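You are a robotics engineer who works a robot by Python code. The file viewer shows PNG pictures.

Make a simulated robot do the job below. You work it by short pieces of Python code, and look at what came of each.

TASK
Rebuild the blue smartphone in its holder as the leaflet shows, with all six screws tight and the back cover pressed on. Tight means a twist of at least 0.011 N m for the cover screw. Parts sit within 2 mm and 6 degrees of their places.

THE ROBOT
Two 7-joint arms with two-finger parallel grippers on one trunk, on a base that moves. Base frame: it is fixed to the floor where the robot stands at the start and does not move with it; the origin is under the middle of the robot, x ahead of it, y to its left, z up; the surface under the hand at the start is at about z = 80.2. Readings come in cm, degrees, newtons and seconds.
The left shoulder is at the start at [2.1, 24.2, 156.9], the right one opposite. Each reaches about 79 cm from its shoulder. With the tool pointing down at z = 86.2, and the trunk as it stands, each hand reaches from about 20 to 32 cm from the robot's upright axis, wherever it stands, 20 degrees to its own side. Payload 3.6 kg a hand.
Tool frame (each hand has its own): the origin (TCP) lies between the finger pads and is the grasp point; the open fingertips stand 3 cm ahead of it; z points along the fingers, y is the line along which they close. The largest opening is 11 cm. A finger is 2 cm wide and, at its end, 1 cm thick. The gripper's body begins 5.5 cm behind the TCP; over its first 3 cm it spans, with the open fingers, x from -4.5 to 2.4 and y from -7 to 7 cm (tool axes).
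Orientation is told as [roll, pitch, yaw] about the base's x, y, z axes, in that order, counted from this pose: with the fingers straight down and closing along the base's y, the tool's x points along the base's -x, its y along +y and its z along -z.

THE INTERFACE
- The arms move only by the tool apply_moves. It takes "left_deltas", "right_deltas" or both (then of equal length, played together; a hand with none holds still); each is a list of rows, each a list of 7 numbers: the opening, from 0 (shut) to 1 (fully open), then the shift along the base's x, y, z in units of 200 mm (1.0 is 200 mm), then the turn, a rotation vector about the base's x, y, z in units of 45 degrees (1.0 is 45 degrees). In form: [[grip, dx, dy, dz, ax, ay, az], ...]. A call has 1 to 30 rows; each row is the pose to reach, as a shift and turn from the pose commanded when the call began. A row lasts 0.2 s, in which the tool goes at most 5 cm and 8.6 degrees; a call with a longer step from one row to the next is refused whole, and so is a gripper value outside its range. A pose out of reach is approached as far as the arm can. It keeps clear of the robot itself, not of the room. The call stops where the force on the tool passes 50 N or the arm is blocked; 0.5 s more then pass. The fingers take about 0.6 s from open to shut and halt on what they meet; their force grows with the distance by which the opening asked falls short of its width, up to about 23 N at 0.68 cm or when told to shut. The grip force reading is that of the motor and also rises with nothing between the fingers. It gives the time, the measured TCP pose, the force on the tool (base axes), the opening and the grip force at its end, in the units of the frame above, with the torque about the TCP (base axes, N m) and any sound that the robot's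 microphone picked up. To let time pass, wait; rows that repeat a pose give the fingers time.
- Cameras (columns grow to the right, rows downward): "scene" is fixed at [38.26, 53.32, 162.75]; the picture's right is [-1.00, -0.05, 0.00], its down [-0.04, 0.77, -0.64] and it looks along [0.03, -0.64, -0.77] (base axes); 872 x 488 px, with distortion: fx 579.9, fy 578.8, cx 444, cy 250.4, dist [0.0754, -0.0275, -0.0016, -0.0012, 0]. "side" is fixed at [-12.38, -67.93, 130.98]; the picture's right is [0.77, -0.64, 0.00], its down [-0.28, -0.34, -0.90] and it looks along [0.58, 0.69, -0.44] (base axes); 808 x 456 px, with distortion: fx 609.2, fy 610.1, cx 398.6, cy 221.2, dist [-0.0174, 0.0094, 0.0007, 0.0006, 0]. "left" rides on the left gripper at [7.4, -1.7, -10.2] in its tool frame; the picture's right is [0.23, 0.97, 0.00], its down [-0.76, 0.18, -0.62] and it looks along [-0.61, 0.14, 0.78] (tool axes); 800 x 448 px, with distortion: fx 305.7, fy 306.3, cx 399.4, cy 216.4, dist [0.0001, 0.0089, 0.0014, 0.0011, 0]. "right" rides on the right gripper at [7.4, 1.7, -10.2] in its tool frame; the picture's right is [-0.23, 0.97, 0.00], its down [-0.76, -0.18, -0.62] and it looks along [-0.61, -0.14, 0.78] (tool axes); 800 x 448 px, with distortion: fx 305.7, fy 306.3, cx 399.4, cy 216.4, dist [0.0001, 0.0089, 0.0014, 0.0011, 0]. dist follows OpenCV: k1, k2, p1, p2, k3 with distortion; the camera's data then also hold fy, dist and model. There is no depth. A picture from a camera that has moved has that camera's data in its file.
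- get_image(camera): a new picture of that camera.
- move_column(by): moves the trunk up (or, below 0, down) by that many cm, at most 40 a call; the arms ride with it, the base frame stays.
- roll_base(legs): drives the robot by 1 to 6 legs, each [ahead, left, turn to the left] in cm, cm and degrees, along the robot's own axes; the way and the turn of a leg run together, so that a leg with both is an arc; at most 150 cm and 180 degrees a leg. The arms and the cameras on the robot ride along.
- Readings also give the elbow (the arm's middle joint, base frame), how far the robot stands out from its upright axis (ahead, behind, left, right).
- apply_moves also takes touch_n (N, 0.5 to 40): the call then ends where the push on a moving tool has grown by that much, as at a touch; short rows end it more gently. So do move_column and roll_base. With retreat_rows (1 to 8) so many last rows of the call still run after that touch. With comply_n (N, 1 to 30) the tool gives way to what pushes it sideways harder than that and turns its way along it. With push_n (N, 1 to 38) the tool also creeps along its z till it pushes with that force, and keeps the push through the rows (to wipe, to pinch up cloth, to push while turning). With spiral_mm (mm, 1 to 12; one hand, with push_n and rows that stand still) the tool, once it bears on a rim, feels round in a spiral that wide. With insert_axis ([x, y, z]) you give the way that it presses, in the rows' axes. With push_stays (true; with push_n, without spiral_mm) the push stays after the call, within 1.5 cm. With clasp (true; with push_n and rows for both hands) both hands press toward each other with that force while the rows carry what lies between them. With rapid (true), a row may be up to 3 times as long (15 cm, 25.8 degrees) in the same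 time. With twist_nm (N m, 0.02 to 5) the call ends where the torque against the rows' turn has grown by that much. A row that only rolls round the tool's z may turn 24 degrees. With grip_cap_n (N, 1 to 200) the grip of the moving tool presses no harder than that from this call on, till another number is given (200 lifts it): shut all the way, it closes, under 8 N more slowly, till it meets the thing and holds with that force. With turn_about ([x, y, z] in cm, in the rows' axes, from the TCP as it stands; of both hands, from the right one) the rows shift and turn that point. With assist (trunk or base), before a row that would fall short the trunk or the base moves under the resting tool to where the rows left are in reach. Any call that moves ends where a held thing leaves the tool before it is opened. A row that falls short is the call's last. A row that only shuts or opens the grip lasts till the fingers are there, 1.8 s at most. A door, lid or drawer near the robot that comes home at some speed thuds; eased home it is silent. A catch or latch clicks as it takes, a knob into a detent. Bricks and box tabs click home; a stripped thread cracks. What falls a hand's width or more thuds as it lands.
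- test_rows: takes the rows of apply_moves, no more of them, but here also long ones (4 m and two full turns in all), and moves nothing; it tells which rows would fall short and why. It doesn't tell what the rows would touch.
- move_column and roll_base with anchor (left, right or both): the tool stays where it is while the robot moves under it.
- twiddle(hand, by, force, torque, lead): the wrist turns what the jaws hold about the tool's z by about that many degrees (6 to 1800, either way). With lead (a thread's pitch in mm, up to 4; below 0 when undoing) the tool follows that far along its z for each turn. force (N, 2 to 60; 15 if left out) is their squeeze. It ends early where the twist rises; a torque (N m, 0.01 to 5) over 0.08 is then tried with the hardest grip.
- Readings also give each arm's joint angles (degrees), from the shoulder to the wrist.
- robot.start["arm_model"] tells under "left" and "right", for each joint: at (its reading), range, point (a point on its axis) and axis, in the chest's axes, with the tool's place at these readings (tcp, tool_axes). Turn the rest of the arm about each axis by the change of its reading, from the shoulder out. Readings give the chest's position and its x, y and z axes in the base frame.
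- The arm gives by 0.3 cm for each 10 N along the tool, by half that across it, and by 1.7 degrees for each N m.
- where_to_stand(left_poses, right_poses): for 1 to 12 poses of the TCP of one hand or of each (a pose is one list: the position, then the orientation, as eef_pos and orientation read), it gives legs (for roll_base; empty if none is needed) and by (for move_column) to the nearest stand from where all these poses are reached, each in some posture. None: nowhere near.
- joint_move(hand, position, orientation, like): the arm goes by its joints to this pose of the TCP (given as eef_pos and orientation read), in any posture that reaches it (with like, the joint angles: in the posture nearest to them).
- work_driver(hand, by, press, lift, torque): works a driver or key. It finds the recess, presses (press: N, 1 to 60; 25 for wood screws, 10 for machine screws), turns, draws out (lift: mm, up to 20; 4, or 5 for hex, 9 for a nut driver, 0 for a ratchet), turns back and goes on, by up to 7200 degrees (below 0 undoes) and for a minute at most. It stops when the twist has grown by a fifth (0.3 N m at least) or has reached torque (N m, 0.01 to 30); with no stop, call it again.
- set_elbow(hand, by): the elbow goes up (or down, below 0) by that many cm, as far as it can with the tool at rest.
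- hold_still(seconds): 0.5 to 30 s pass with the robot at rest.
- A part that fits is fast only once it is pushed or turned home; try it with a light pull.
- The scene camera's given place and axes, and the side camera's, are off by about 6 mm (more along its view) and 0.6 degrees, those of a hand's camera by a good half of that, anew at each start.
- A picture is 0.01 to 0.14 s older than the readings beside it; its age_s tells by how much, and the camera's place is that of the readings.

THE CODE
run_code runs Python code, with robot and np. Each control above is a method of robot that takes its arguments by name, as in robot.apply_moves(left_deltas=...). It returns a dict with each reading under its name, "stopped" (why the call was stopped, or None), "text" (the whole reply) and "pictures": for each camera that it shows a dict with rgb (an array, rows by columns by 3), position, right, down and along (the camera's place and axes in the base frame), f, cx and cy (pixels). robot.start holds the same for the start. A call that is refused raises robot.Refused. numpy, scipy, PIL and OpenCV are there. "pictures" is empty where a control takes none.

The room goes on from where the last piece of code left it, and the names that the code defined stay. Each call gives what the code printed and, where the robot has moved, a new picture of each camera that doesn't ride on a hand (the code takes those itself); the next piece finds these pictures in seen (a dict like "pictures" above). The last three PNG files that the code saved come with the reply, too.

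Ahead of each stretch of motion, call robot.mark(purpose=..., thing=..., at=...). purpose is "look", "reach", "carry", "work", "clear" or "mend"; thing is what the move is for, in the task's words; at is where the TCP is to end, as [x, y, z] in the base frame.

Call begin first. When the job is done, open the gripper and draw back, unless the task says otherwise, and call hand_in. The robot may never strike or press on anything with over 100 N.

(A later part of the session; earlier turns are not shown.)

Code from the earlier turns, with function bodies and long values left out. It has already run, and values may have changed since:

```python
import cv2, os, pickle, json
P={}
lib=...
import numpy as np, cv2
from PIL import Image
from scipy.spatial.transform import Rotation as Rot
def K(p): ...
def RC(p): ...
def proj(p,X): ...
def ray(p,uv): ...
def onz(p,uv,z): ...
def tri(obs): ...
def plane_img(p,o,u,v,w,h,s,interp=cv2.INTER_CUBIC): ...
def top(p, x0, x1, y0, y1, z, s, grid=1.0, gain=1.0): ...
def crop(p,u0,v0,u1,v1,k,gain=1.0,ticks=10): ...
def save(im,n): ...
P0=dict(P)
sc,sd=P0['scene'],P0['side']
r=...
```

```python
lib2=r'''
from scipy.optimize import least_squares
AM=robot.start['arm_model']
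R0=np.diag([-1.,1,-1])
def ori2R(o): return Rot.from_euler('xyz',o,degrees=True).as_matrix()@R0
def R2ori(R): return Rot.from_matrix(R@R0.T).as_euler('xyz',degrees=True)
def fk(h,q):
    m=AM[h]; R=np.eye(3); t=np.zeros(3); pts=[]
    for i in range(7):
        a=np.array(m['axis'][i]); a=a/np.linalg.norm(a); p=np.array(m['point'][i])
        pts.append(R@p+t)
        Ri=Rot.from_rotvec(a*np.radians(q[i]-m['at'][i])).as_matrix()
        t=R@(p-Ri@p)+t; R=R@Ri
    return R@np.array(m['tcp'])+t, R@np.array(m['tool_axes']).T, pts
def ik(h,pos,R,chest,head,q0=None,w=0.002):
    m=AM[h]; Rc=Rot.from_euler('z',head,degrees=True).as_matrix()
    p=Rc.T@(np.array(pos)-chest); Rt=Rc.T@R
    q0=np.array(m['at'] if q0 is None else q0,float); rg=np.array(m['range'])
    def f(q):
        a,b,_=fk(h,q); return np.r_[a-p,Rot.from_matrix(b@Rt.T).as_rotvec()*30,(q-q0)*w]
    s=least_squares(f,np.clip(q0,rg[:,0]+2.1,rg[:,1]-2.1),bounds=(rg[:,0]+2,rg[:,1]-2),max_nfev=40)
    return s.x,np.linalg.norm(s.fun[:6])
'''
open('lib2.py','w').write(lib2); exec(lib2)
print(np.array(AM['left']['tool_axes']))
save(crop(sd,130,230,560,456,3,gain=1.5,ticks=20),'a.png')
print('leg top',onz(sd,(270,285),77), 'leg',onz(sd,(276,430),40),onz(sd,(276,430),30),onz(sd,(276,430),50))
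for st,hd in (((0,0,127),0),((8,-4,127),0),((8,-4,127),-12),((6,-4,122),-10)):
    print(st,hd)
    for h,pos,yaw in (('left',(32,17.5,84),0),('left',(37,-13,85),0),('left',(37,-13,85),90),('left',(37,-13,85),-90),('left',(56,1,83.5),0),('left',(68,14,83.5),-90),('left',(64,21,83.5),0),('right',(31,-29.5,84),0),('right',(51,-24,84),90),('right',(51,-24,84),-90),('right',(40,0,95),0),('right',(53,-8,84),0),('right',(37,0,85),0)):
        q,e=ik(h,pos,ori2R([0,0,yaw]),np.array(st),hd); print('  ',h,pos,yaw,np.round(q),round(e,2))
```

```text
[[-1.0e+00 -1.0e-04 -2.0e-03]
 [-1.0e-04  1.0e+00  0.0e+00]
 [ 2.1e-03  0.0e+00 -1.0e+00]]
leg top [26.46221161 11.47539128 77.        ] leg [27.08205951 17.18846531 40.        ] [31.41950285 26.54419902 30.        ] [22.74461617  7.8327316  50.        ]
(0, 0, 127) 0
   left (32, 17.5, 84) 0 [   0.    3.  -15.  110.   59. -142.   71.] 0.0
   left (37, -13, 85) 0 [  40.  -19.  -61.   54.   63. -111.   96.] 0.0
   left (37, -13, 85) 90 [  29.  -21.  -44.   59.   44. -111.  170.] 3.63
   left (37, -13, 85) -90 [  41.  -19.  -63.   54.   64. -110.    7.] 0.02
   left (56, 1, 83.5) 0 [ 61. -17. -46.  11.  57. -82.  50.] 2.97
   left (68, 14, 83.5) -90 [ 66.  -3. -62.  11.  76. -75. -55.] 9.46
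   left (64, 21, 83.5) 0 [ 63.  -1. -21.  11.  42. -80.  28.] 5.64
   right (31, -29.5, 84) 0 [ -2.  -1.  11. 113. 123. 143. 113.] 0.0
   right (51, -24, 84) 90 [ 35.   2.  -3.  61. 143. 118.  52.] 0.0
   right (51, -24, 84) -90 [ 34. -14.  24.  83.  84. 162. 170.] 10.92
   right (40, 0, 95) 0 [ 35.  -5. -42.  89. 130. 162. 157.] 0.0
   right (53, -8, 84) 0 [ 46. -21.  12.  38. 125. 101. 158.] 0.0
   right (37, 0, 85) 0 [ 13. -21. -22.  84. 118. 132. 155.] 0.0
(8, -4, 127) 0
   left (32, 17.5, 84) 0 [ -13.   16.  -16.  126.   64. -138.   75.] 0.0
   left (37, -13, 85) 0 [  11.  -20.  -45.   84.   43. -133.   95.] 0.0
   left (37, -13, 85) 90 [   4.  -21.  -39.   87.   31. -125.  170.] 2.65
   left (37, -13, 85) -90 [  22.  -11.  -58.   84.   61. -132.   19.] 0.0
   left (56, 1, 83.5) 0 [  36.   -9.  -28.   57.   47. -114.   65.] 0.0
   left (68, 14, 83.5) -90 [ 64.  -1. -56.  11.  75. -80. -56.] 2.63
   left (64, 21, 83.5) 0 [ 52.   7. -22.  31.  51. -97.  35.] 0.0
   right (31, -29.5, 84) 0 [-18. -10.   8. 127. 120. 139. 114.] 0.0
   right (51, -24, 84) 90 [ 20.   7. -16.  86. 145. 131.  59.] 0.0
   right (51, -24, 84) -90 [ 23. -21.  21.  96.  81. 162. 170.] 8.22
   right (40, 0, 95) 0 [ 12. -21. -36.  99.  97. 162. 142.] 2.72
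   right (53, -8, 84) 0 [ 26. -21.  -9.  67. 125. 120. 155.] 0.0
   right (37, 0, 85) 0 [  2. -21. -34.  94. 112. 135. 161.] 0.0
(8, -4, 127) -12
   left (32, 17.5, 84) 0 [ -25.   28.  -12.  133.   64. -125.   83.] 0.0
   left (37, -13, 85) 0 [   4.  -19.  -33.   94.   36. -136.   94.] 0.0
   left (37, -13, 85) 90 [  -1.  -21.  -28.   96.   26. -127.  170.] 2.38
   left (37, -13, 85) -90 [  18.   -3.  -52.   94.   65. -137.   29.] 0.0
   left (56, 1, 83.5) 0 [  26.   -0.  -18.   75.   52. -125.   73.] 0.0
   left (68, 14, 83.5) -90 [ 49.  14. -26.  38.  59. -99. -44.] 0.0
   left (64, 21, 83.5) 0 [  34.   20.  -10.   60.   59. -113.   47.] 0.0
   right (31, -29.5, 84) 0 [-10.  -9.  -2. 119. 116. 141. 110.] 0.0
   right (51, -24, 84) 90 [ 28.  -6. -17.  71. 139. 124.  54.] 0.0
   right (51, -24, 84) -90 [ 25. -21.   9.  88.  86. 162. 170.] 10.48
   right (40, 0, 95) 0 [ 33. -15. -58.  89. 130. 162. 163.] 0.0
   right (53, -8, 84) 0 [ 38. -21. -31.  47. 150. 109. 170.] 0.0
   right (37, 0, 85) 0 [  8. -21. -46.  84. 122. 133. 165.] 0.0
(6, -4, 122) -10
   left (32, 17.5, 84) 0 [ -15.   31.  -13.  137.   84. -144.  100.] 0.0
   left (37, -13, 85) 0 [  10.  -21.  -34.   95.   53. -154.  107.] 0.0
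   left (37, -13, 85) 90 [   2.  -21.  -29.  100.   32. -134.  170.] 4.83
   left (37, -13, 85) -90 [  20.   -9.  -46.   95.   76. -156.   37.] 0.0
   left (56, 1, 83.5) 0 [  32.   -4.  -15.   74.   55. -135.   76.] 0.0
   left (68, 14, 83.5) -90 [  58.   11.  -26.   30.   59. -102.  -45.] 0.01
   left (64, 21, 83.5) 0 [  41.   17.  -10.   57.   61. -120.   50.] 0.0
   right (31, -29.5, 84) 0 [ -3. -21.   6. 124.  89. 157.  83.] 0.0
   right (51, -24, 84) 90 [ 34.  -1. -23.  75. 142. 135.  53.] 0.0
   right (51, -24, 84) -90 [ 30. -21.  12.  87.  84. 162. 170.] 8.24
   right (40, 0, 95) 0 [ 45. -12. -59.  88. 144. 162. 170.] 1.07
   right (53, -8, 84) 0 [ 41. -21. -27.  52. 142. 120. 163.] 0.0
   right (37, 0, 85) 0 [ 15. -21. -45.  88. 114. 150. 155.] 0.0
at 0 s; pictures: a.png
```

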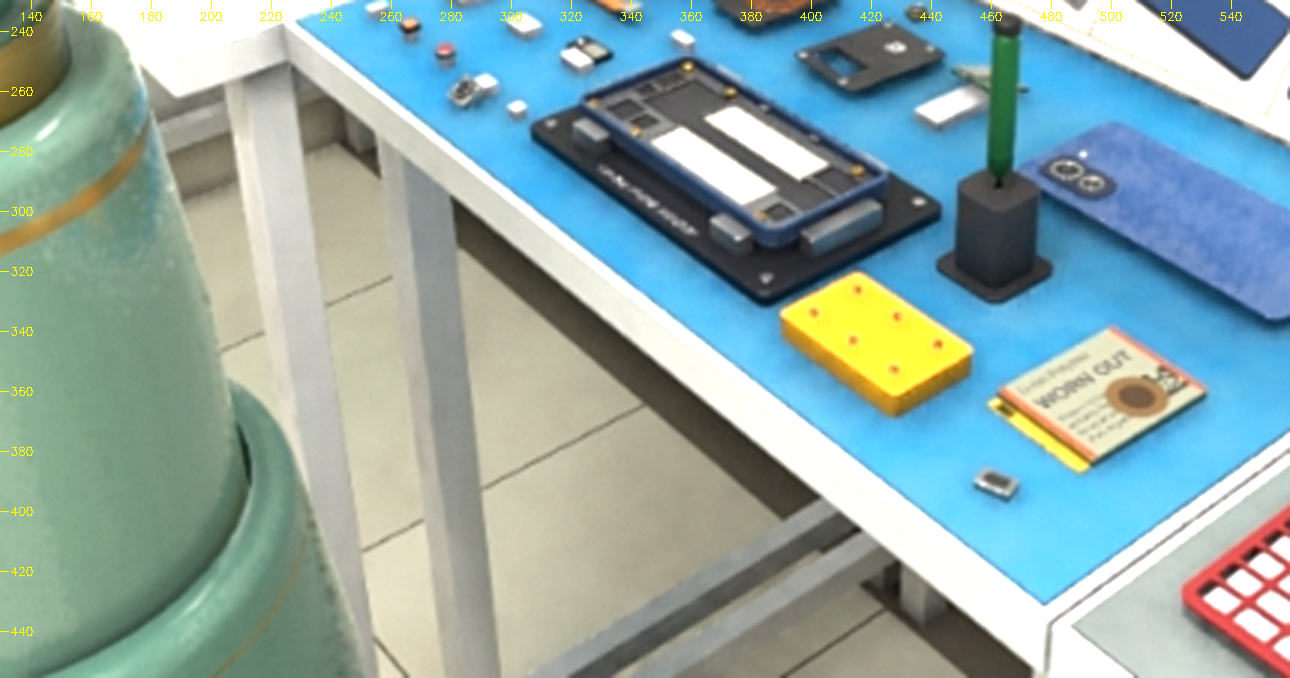

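```python
robot.mark(purpose='reach',thing='blue smartphone in its holder',at=[48,-7,102])
r=robot.roll_base(legs=[[8,-3.5,-12]]); print(r['text'])
r=robot.move_column(by=-10); print(r['text'])
r=robot.move_column(by=-18,anchor='both'); print(r['text'])
last=r
```

```text
time_s: 2.1
left_eef_pos: [48.65, -6.46, 112.11]
left_orientation: [-0.1, 0.0, -12.2]
left_force: [-0.1, 0.5, -0.2]
left_ft_torque: [-0.03, -0.03, 0.02]
left_finger_gap: 10.98
left_grip_force: 0.0
left_joint angles: [20.1, -5.5, -27.1, 80.4, 48.6, -125.5, 72.2]
left_elbow: [26.3, 11.78, 128.75]
right_eef_pos: [36.82, -41.76, 109.5]
right_orientation: [0.1, 0.1, -12.1]
right_force: [0.1, 0.3, -0.1]
right_ft_torque: [0.03, -0.02, -0.03]
right_finger_gap: 11.01
right_grip_force: 0.2
right_joint angles: [7.5, -6.0, 17.8, 94.4, 128.8, 123.9, 118.4]
right_elbow: [11.65, -27.32, 126.48]
trunk travel left (down, up): [-68.2, 8.1]
robot x, y, heading: [7.84, -4.17, -12.1]
stands out: [46.0, 31.4, 30.0, 37.5]
chest position: [7.66, -4.36, 156.78]
chest axes: [[0.9776, -0.2102, -0.0014], [0.2102, 0.9776, -0.0001], [0.0014, -0.0002, 1.0]]
time_s: 3.9
left_eef_pos: [48.77, -6.58, 102.11]
left_orientation: [-0.1, 0.0, -12.2]
left_force: [-0.6, -0.1, -0.5]
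left_ft_torque: [0.02, 0.0, 0.01]
left_finger_gap: 10.98
left_grip_force: 0.1
left_joint angles: [19.9, -5.5, -27.1, 81.3, 48.6, -126.0, 72.6]
left_elbow: [26.66, 11.81, 118.49]
right_eef_pos: [36.76, -41.78, 99.41]
right_orientation: [0.1, 0.1, -12.1]
right_force: [0.7, 0.6, -0.2]
right_ft_torque: [0.01, 0.01, -0.01]
right_finger_gap: 11.01
right_grip_force: 0.0
right_joint angles: [7.5, -5.9, 17.6, 95.1, 128.9, 124.1, 118.3]
right_elbow: [11.52, -27.47, 116.27]
trunk travel left (down, up): [-58.2, 18.1]
robot x, y, heading: [7.84, -4.17, -12.1]
stands out: [46.0, 31.4, 30.0, 37.5]
chest position: [7.88, -4.35, 146.89]
chest axes: [[0.9776, -0.2102, -0.0095], [0.2103, 0.9776, 0.0001], [0.0093, -0.0021, 1.0]]
time_s: 4.8
left_eef_pos: [48.58, -6.54, 102.21]
left_orientation: [-0.1, 0.0, -12.2]
left_force: [0.0, -0.6, -0.6]
left_ft_torque: [0.0, 0.0, 0.01]
left_finger_gap: 10.98
left_grip_force: 0.1
left_joint angles: [19.7, -7.2, -24.9, 84.8, 50.5, -132.6, 75.0]
left_elbow: [26.14, 11.27, 116.74]
left hand out of reach, approached as far as the arm can: row 1
right_eef_pos: [36.74, -41.78, 99.44]
right_orientation: [0.1, 0.1, -12.1]
right_force: [-0.4, 1.0, -1.8]
right_ft_torque: [-0.01, 0.0, 0.01]
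right_finger_gap: 11.01
right_grip_force: 0.0
right_joint angles: [7.4, -4.5, 15.9, 98.9, 126.0, 131.0, 115.4]
right_elbow: [11.52, -28.11, 113.96]
trunk travel left (down, up): [-56.1, 20.2]
robot x, y, heading: [7.84, -4.17, -12.1]
stands out: [46.0, 31.4, 30.1, 37.5]
chest position: [8.05, -4.44, 144.89]
chest axes: [[0.9776, -0.2102, -0.0128], [0.2103, 0.9776, 0.0], [0.0125, -0.0027, 0.9999]]
at 5 s; pictures: scene, side
```

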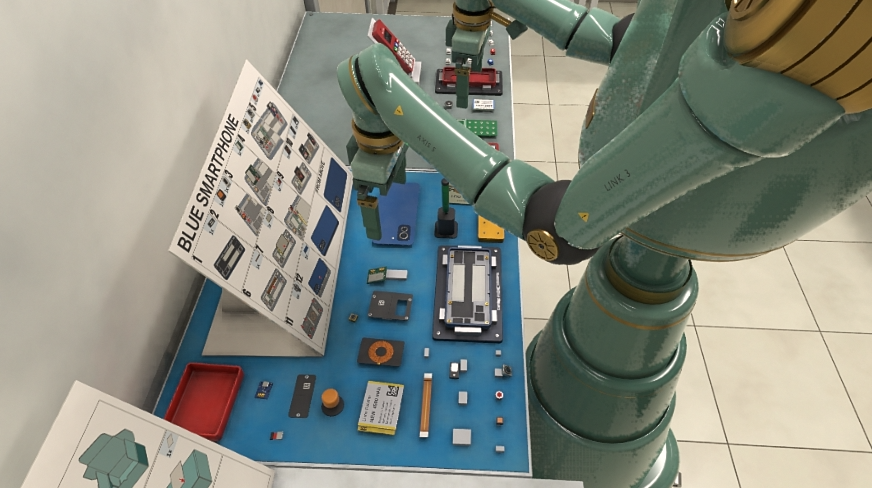

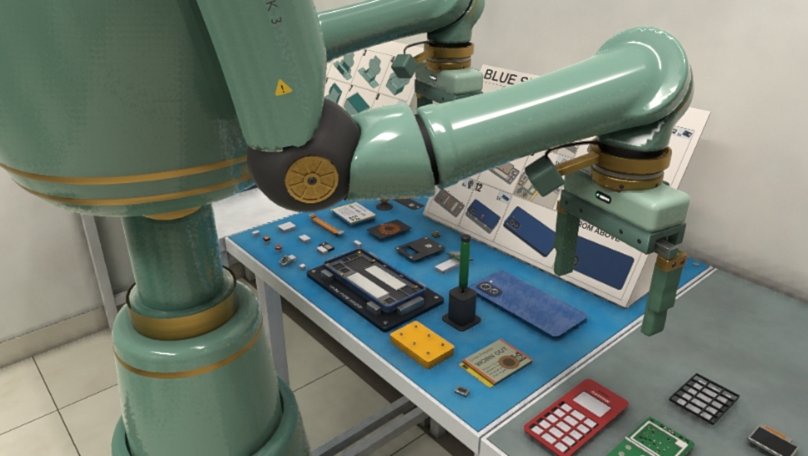

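```python
lib3=r'''
CMD={}; GRIP={'left':1.0,'right':1.0}; LOG=[]; PICS={}
def sync(r,hands=('left','right')):
    for h in hands: CMD[h]=(np.array(r[h+'_eef_pos'],float),ori2R(r[h+'_orientation']))
def asR(o):
    o=np.asarray(o,float)
    return o if o.shape==(3,3) else ori2R([0,0,o] if o.ndim==0 else o)
def row(h,pos,R,g):
    p0,R0_=CMD[h]
    return [float(g)]+list((np.asarray(pos,float)-p0)/20.)+list(np.degrees(Rot.from_matrix(asR(R)@R0_.T).as_rotvec())/45.)
def test(h,poses):
    rows=[row(h,p,o,GRIP[h]) for p,o in poses]
    return robot.test_rows(**{h+'_deltas':rows})['text']
def path(h,wps,g=None,v=4.0,w=7.5,n=None,rnd=0.3,gspan=(0,1),nmin=2):
    # smooth path from the commanded pose through (near) the waypoints; returns list of (pos,R,grip)
    p0,Ra=CMD[h]; Ps=[p0]+[np.asarray(p,float) for p,o in wps]; Rs=[Ra]
    for p,o in wps: Rs.append(Rs[-1] if o is None else asR(o))
    d=[max(np.linalg.norm(Ps[i+1]-Ps[i])/v,np.degrees(Rot.from_matrix(Rs[i+1]@Rs[i].T).magnitude())/w,1e-3) for i in range(len(wps))]
    T=np.r_[0,np.cumsum(d)]
    def lin(t):
        i=min(max(np.searchsorted(T,t)-1,0),len(d)-1); a=np.clip((t-T[i])/d[i],0,1)
        return Ps[i]*(1-a)+Ps[i+1]*a, Rot.from_rotvec(Rot.from_matrix(Rs[i+1]@Rs[i].T).as_rotvec()*a).as_matrix()@Rs[i]
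    def at(t):
        p,R=lin(t)
        for i in range(1,len(d)):
            b=min(rnd*d[i-1],rnd*d[i],1.5)
            if b>0 and abs(t-T[i])<b:
                a=(t-T[i]+b)/(2*b); p=(1-a)**2*lin(T[i]-b)[0]+2*a*(1-a)*Ps[i]+a*a*lin(T[i]+b)[0]
        return p,R
    N=n or max(nmin,int(np.ceil(T[-1]+min(2.5,T[-1]*.6+.5))))
    ta=min(max(N-T[-1],0.01),N/2)
    def s(k):
        vm=T[-1]/(N-ta)
        if k<ta: return vm*k*k/(2*ta)
        if k>N-ta: return T[-1]-vm*(N-k)**2/(2*ta)
        return vm*(k-ta/2)
    g0=GRIP[h]; g1=g0 if g is None else g; out=[]
    for k in range(1,N+1):
        a=np.clip((k/N-gspan[0])/max(gspan[1]-gspan[0],1e-6),0,1)
        out.append(at(s(k))+(g1 if a>0 else g0,))
    return out
def brief(r,hs):
    for h in hs:
        print(' ',h,'t',r['time_s'],'pos',r[h+'_eef_pos'],'ori',r[h+'_orientation'],'F',r[h+'_force'],'gap',r[h+'_finger_gap'],'gF',r[h+'_grip_force'],'q',[round(x) for x in r[h+'_joint angles']])
    keys=('time_s','left_eef','left_ori','left_force:','left_ft','left_fing','left_grip','left_joint','left_elbow','right_eef','right_ori','right_force:','right_ft','right_fing','right_grip','right_joint','right_elbow','trunk travel','robot x','stands out','chest')
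    for l in r['text'].split('\n'):
        if not l.startswith(keys): print('  >>',l)
def play(left=None,right=None,quiet=False,**kw):
    global last
    pl={h:list(p) for h,p in (('left',left),('right',right)) if p}
    N=max(len(p) for p in pl.values())
    for h in pl: pl[h]+= [pl[h][-1]]*(N-len(pl[h]))
    for i0 in range(0,N,30):
        args={h+'_deltas':[row(h,*x) for x in p[i0:i0+30]] for h,p in pl.items()}
        r=robot.apply_moves(**args,**kw); last=r; LOG.append((args,kw,r['text']))
        for h,p in pl.items():
            e=p[i0:i0+30][-1]; GRIP[h]=e[2]; CMD[h]=(np.array(e[0]),e[1])
        if r['stopped'] or 'out of reach' in r['text'] or 'push_n' in kw or 'comply_n' in kw:
            sync(r,pl.keys()); break
    if not quiet: brief(r,pl.keys())
    return r
def go(h,wps,g=None,v=4.0,w=7.5,n=None,rnd=0.3,gspan=(0,1),hold=0,**kw):
    p=path(h,wps,g,v,w,n,rnd,gspan); p+=[p[-1]]*hold
    return play(**{h:p},**kw)
def shot(c,name=None):
    p=robot.get_image(camera=c)['pictures'][c]
    if c in ('left','right'): p['eef']=(np.array(last[c+'_eef_pos']),np.array(last[c+'_orientation'])); p['cmd']=CMD[c]; p['gap']=last[c+'_finger_gap']
    if name: PICS[name]=p; pickle.dump(p,open('pic_'+name+'.pkl','wb'))
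    return p
'''
open('lib3.py','w').write(lib3); exec(lib3)
sync(last)
for k in P0: PICS['0'+k]=P0[k]
pL=shot('left','L1'); pR=shot('right','R1')
for t in ([((60,-3,103),[0,-37,0])],[((60,-20,103),[0,-37,0])],[((32,17.5,84),0)],[((37,0,85),0)],[((37,-13,85),0)],[((56,1,83.5),0)],[((68,14,83.5),-90)]):
    print(t,test('left',t))
for t in ([((60,-20,103),[0,-37,0])],[((31,-29.5,84),0)],[((37,0,85),0)],[((40,0,93),0)]):
    print(t,test('right',t))
save(crop(pL,0,0,800,448,2,ticks=0),'a.png')
```

```text
[((60, -3, 103), [0, -37, 0])] every row is in reach
[((60, -20, 103), [0, -37, 0])] every row is in reach
[((32, 17.5, 84), 0)] every row is in reach
[((37, 0, 85), 0)] every row is in reach
[((37, -13, 85), 0)] every row is in reach
[((56, 1, 83.5), 0)] left hand would fall short: row 1 (row 1: the arm is stretched; short by 1.8 cm and 1.0 degrees; the last pose is in reach with the trunk moved by -10.0 cm; with assist the robot looks for a place from which the rows are in reach)
[((68, 14, 83.5), -90)] left hand would fall short: row 1 (row 1: the arm is stretched; short by 10.8 cm and 24.0 degrees; the last pose is in reach with the trunk moved by -20.0 cm; with assist the robot looks for a place from which the rows are in reach)
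[((60, -20, 103), [0, -37, 0])] every row is in reach
[((31, -29.5, 84), 0)] every row is in reach
[((37, 0, 85), 0)] right hand would fall short: row 1 (row 1: the arm would meet the robot's body; short by 18.3 cm and 5.0 degrees; no clear posture reaches the last pose from here; it does with the base 7.1 cm ahead and 7.1 to the left; it does with the tool turned by [21.0, -21.0, 0.0] degrees about the base axes; with assist the robot looks for a place from which the rows are in reach)
[((40, 0, 93), 0)] right hand would fall short: row 1 (row 1: the arm would meet the robot's body; short by 13.0 cm and 4.0 degrees; the last pose is in reach with the trunk moved by -30.0 cm; with assist the robot looks for a place from which the rows are in reach)
at 5 s; pictures: scene, side, a.png
```

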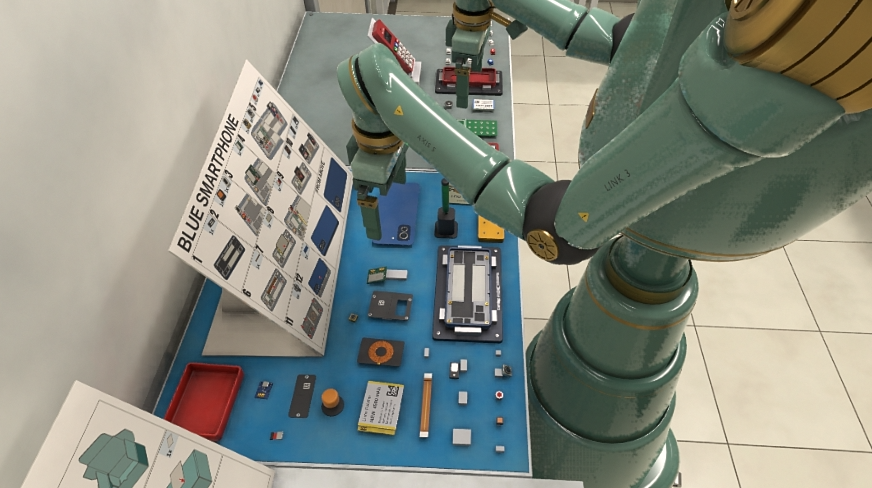

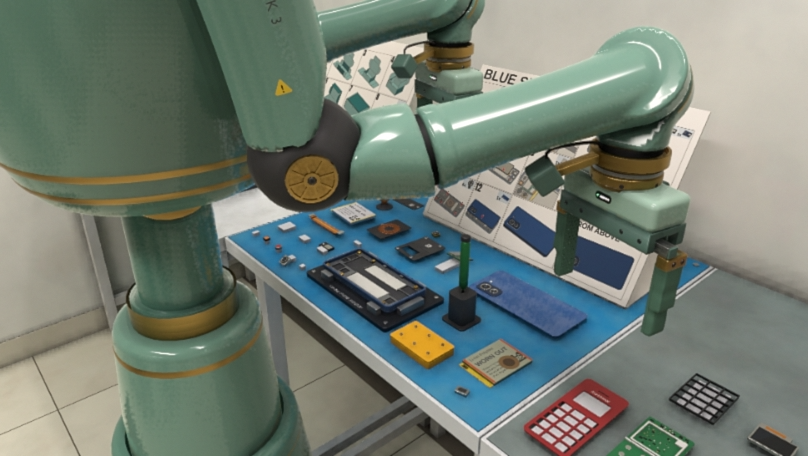

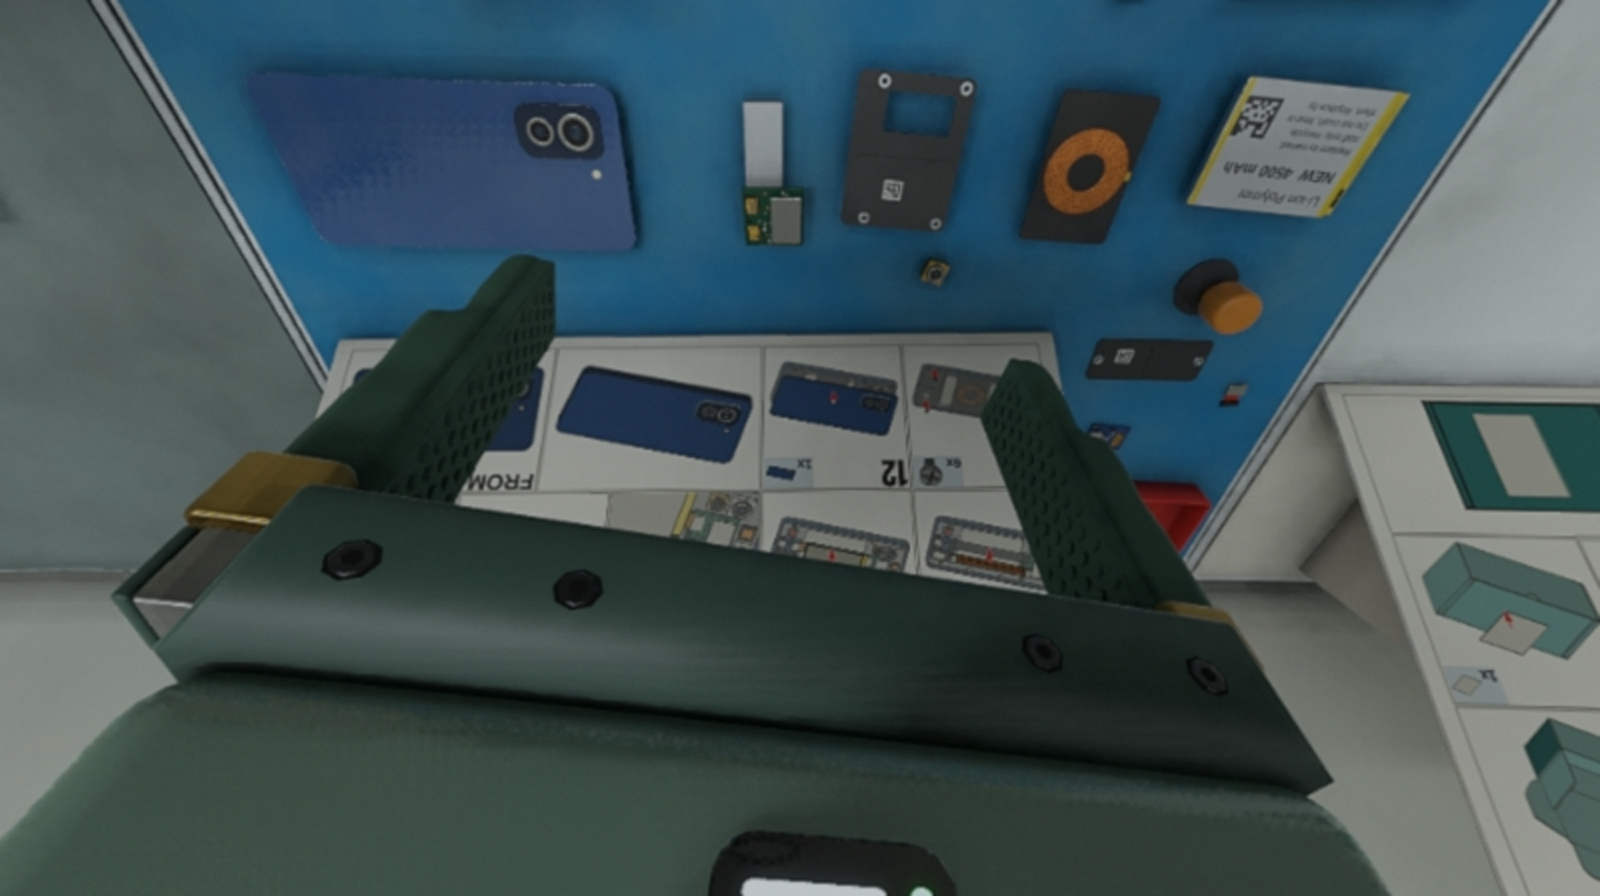

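```python
CAMT={}
for h in ('left','right'):
    p=PICS['0'+h]; R=ori2R(robot.start[h+'_orientation']); 
    print(h,R.T@(p['position']-np.array(robot.start[h+'_eef_pos'])),RC(p)@R)
    p=PICS[h[0].upper()+'1']; R=ori2R(p['eef'][1])
    print(h,R.T@(p['position']-p['eef'][0]),RC(p)@R)
    CAMT[h]=(R.T@(p['position']-p['eef'][0]),RC(p)@R)
def simcam(h,pos,o):
    R=asR(o); t,C=CAMT[h]; M=C@R.T; p=dict(PICS['0'+h]); p.update(position=np.array(pos)+R@t,right=M[0],down=M[1],along=M[2]); return p
BL=np.array([59.0,8.7,80.9]); lu=np.array([0.029,-1,0]); lv=np.array([15.3,0.45,26]); lv/=np.linalg.norm(lv); ln=np.cross(lu,lv)
pose=([62.5,-8,103],[0,-44,-8])
c=simcam('left',*pose); print('cam',c['position'],'dist',(c['position']-BL)@ln,'tip',(np.array(pose[0])+asR(pose[1])[:,2]*3-BL)@ln)
for s in (9.7,18.3,26.5): print(s,np.round(proj(c,[BL+lu*a+lv*s for a in (1,9,17,25,33,41)])).tolist())
print(test('left',[pose]))
```

```text
left [  7.35948737  -1.59515555 -10.15565972] [[ 0.22870135  0.97349927  0.00259992]
 [-0.76277295  0.18081371 -0.62095502]
 [-0.60488721  0.14009037  0.78390262]]
left [  7.17317759  -1.76303335 -10.16693841] [[ 0.22819183  0.97356423 -0.00099919]
 [-0.76149956  0.17777577 -0.62321123]
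 [-0.60655797  0.14304562  0.78205153]]
right [  7.35794825   1.64       -10.27717362] [[-0.22829721  0.9736     -0.00179846]
 [-0.76011098 -0.1794     -0.62462759]
 [-0.60836392 -0.1412      0.78093939]]
right [  7.53925424   1.70859948 -10.13389033] [[-0.22817137  0.97366004  0.00120112]
 [-0.76142045 -0.1776477  -0.62334088]
 [-0.60672948 -0.14311877  0.78189365]]
cam [ 50.15108072  -8.04483226 105.33057559] dist 20.44357251524577 tip 5.751439337280678
9.7 [[750.0, -4.0], [589.0, -21.0], [438.0, -41.0], [291.0, -62.0], [144.0, -85.0], [-14.0, -117.0]]
18.3 [[666.0, 163.0], [537.0, 144.0], [413.0, 125.0], [291.0, 107.0], [171.0, 88.0], [49.0, 69.0]]
26.5 [[613.0, 273.0], [503.0, 255.0], [396.0, 238.0], [291.0, 221.0], [188.0, 205.0], [84.0, 189.0]]
every row is in reach
at 5 s; pictures: scene, side
```

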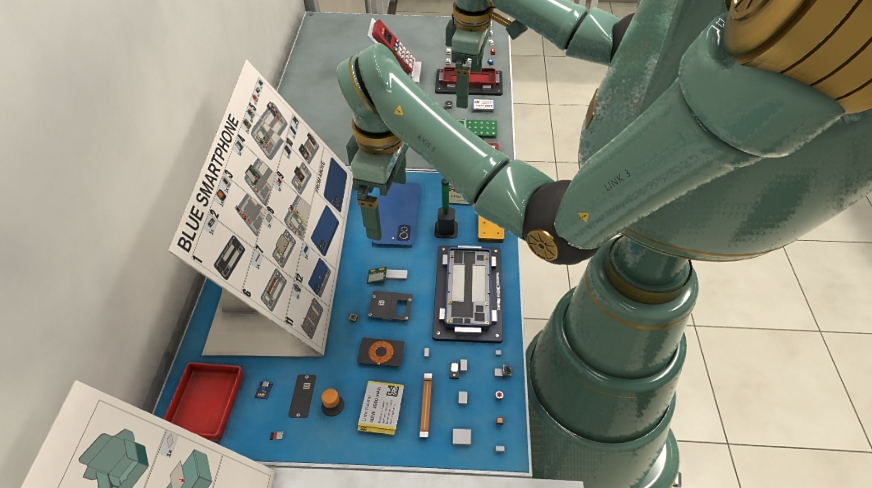

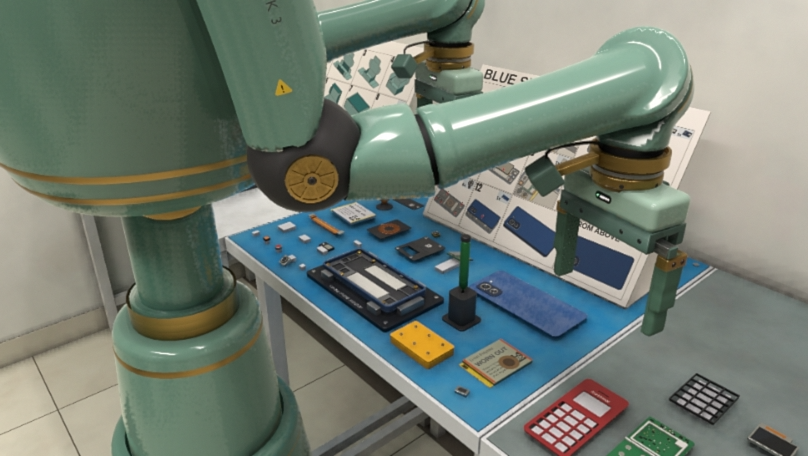

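```python
def campose(h,cpos,pitch,yaw=0):
    a=np.radians(pitch); M=np.array([[0,1,0],[np.cos(a),0,np.sin(a)],[np.sin(a),0,-np.cos(a)]])@Rot.from_euler('z',yaw,degrees=True).as_matrix().T
    t,C=CAMT[h]; R=Rot.from_matrix(M.T@C).as_matrix(); return np.array(cpos)-R@t,R
pose=campose('left',[50.3,-8,104.8],79.5,1.5); print(pose[0],R2ori(pose[1]))
c=simcam('left',*pose)
for s in (9.7,18.3,26.5): print(s,np.round(proj(c,[BL+lu*a+lv*s for a in (1,9,17,25,33,41)])).tolist())
print([ (pose[0]+pose[1]@np.array([x,y,3])-BL)@ln for x in (-1,1) for y in (-6.5,6.5)], test('left',[pose]))
robot.mark(purpose='look',thing='leaflet',at=list(pose[0]))
go('left',[pose])
p=shot('left','Leaf1')
im=plane_img(p,BL+lv*30.2,lu,-lv,42,22,40)
save(np.clip(im*1.5,0,255).astype(np.uint8),'a.png')
```

```text
[ 62.5360462   -7.6106195  101.96152222] [ 11.14373678 -39.66224556 -15.7433582 ]
9.7 [[689.0, -21.0], [537.0, -18.0], [390.0, -17.0], [243.0, -17.0], [93.0, -19.0], [-74.0, -28.0]]
18.3 [[643.0, 144.0], [516.0, 144.0], [391.0, 144.0], [267.0, 145.0], [142.0, 145.0], [12.0, 144.0]]
26.5 [[612.0, 259.0], [502.0, 258.0], [393.0, 258.0], [284.0, 258.0], [175.0, 259.0], [63.0, 259.0]]
[np.float64(5.3897175407807385), np.float64(4.40150208257731), np.float64(6.0084083832331405), np.float64(5.020192925029704)] every row is in reach
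  left t 6.7 pos [62.64, -7.51, 101.87] ori [11.5, -39.4, -15.9] F [-0.3, 0.6, -0.7] gap 10.98 gF 0.0 q [32, 4, -48, 70, 12, -81, 73]
  >> left joints allow a turn about the tool's z of: [300.0, -80.0]
at 7 s; pictures: scene, side, a.png
```

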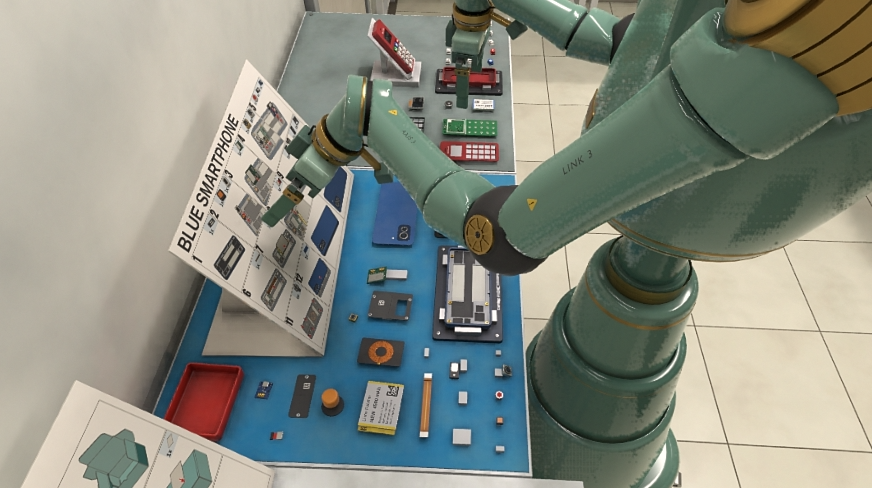

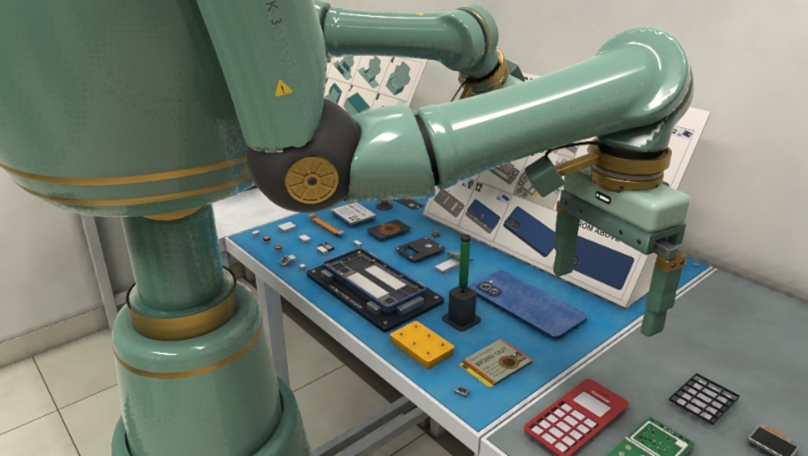

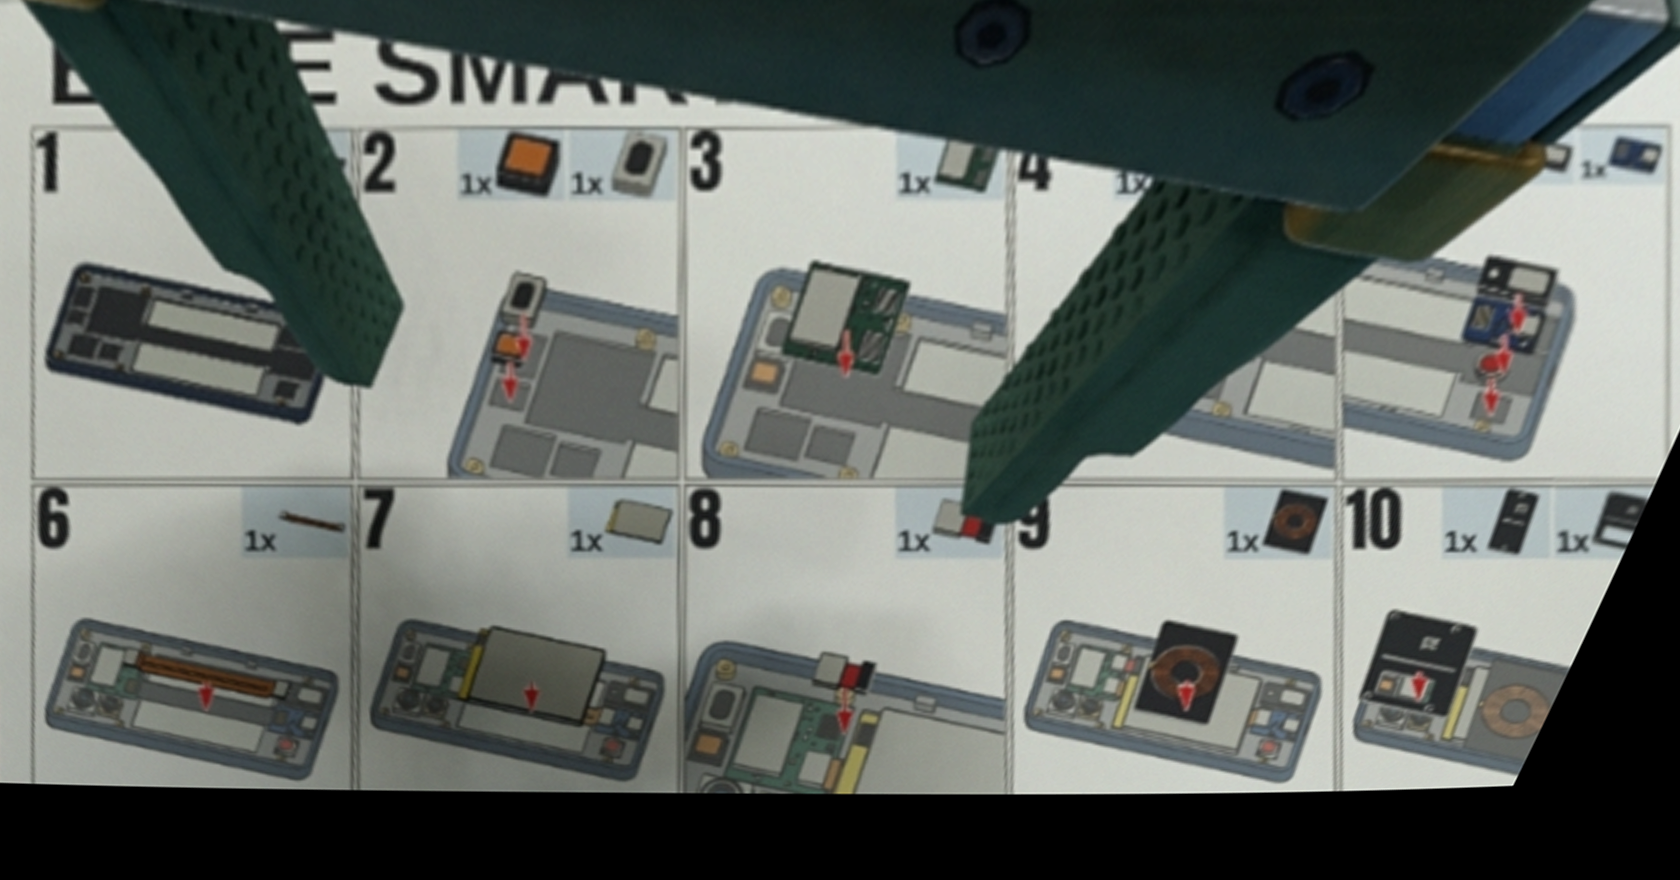

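```python
def shots(c,name=None,n=6):
    ps=[shot(c) for i in range(n)]; p=ps[-1]
    p['rgb']=np.clip(np.round(np.mean([q['rgb'].astype(float) for q in ps],0)),0,255).astype(np.uint8)
    p['posall']=np.array([q['position'] for q in ps])
    if name: PICS[name]=p; pickle.dump(p,open('pic_'+name+'.pkl','wb'))
    return p
p=shots('left','Leaf1'); print(p['posall'])
def sharp(im,s,a=1.0,g=1.4):
    f=im.astype(float); return np.clip((f+a*(f-cv2.GaussianBlur(f,(0,0),s)))*g,0,255).astype(np.uint8)
def leaf(p,a0,a1,t0,t1,s): return sharp(plane_img(p,BL+lv*(30.2-t0)+lu*a0,lu,-lv,a1-a0,t1-t0,s,cv2.INTER_LANCZOS4),s/12)
save(leaf(p,9,25.5,3,12.2,100),'a.png')
save(leaf(p,.8,17,12,20,105),'b.png')
save(leaf(p,17,33.5,12,20,105),'c.png')
```

```text
[[ 50.34  -7.79 104.77]
 [ 50.34  -7.79 104.77]
 [ 50.34  -7.79 104.77]
 [ 50.34  -7.79 104.77]
 [ 50.34  -7.79 104.77]
 [ 50.34  -7.79 104.77]]
at 7 s; pictures: a.png, b.png, c.png
```

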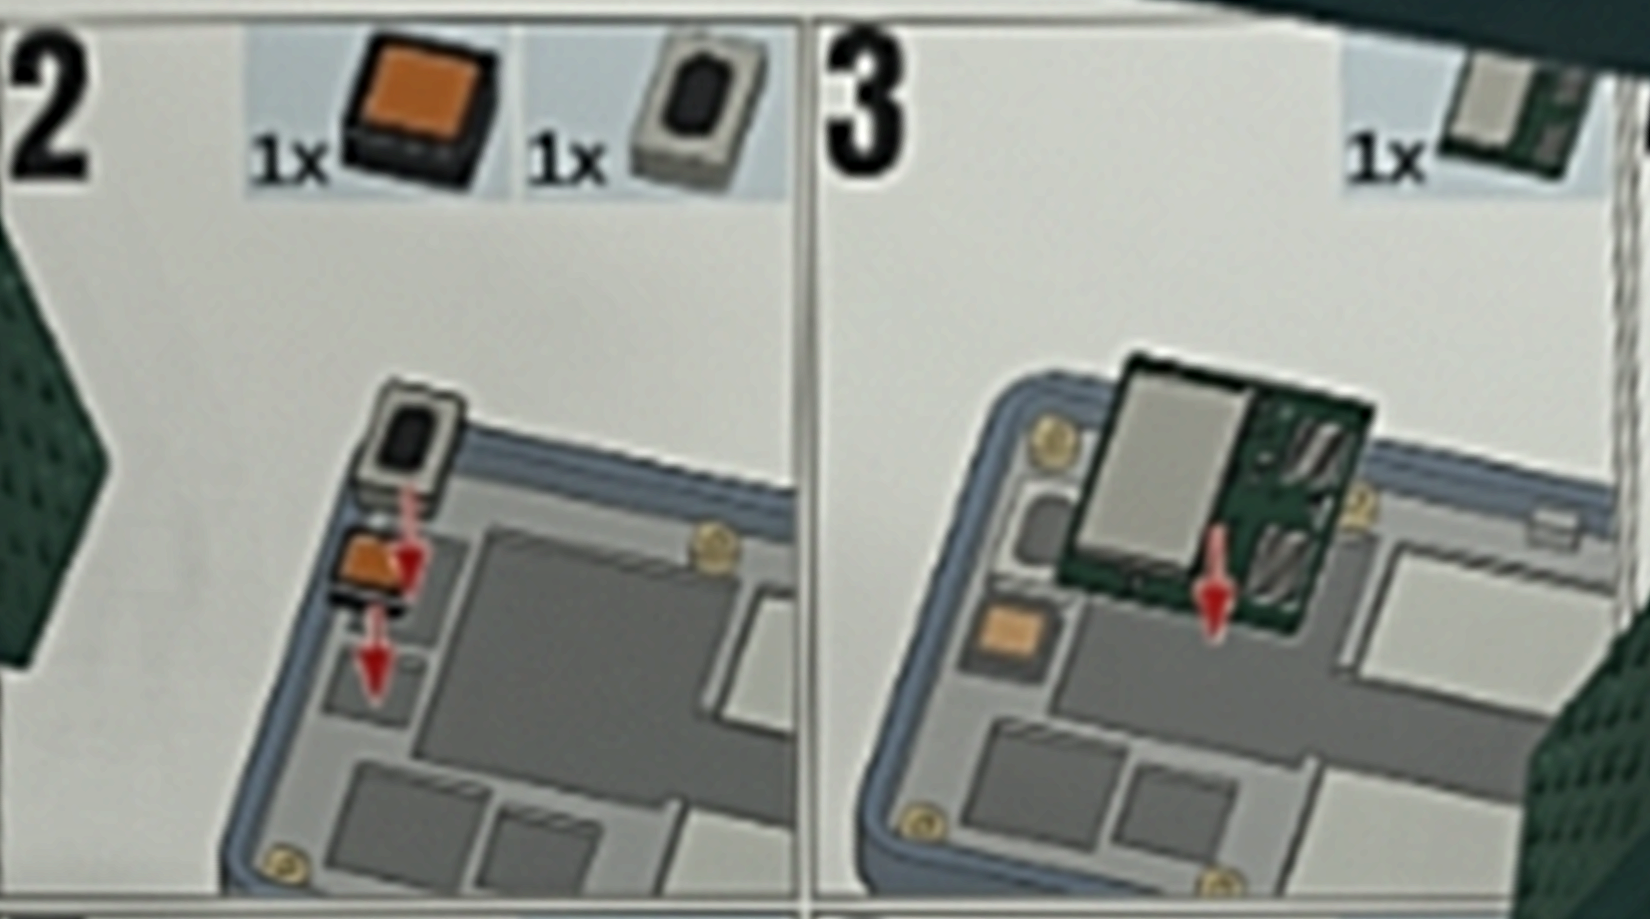

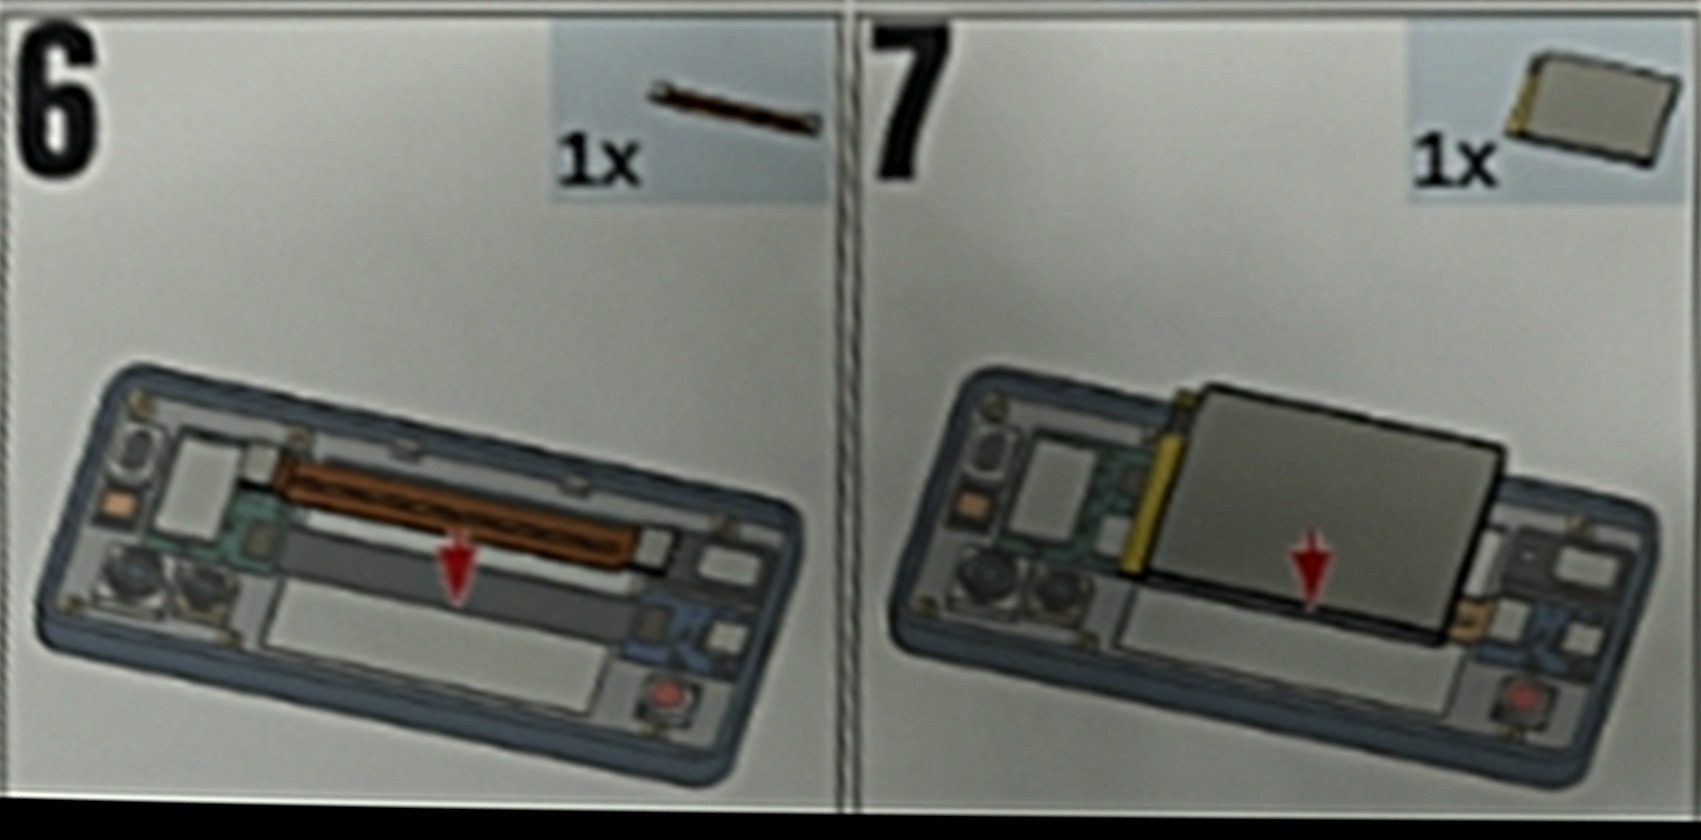

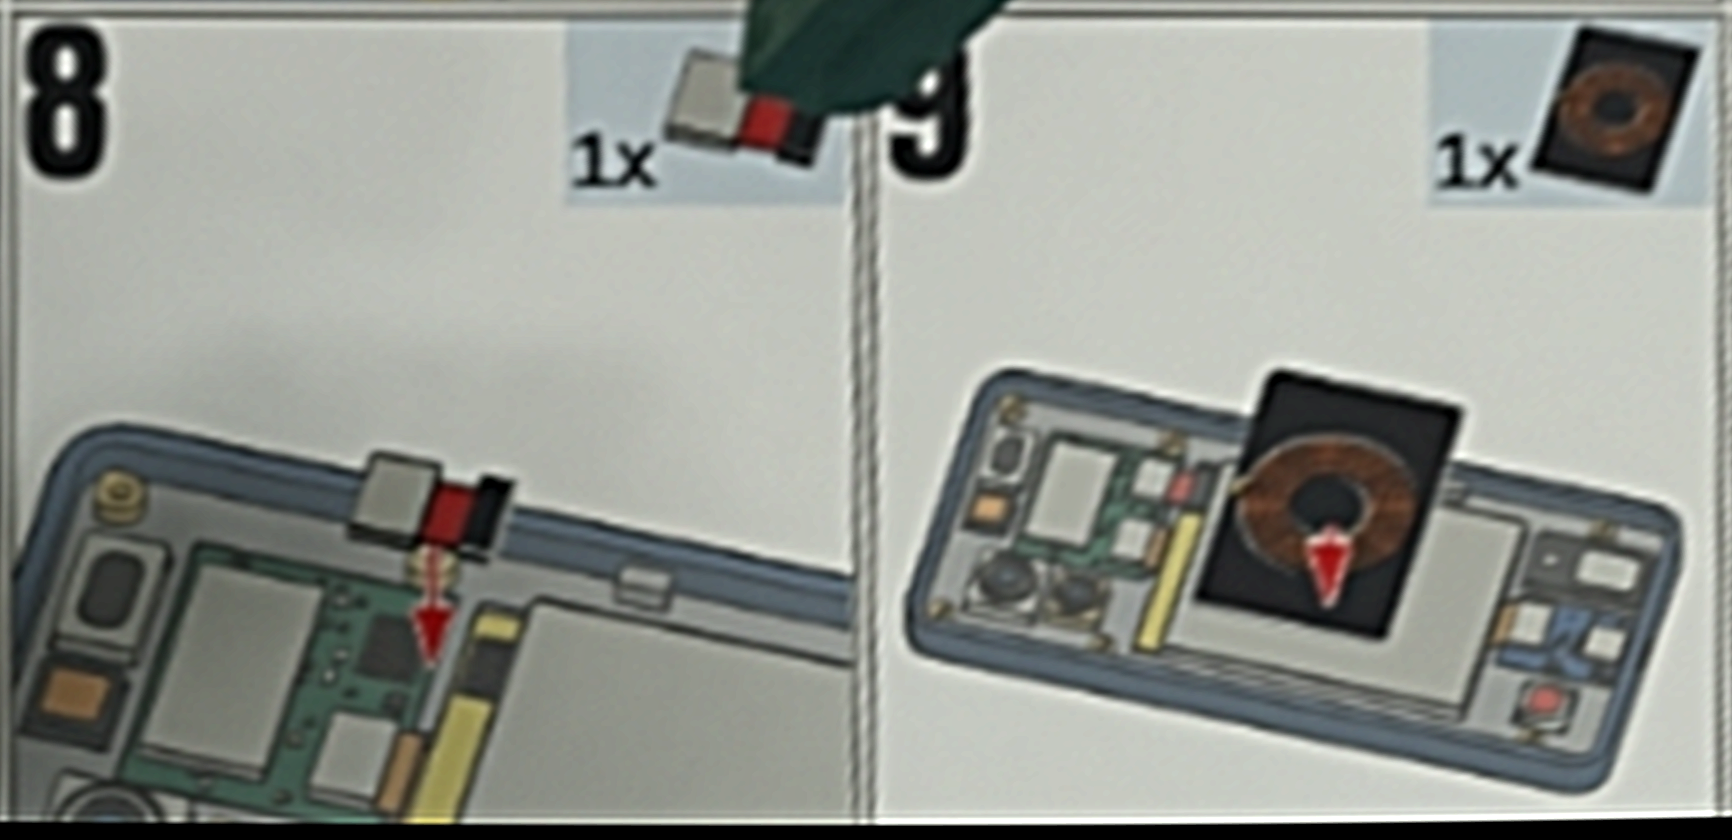

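```python
save(np.vstack([leaf(p,25.5,42,3,12.2,80),leaf(p,25.5,42,12,20,80)]),'a.png')
save(np.clip(leaf(PICS['0side'],22,42,2,21,70)*.72,0,255).astype(np.uint8),'b.png')
save(leaf(PICS['0left'],0,17.5,19,30.5,90),'c.png')
```

```text
at 7 s; pictures: a.png, b.png, c.png
```

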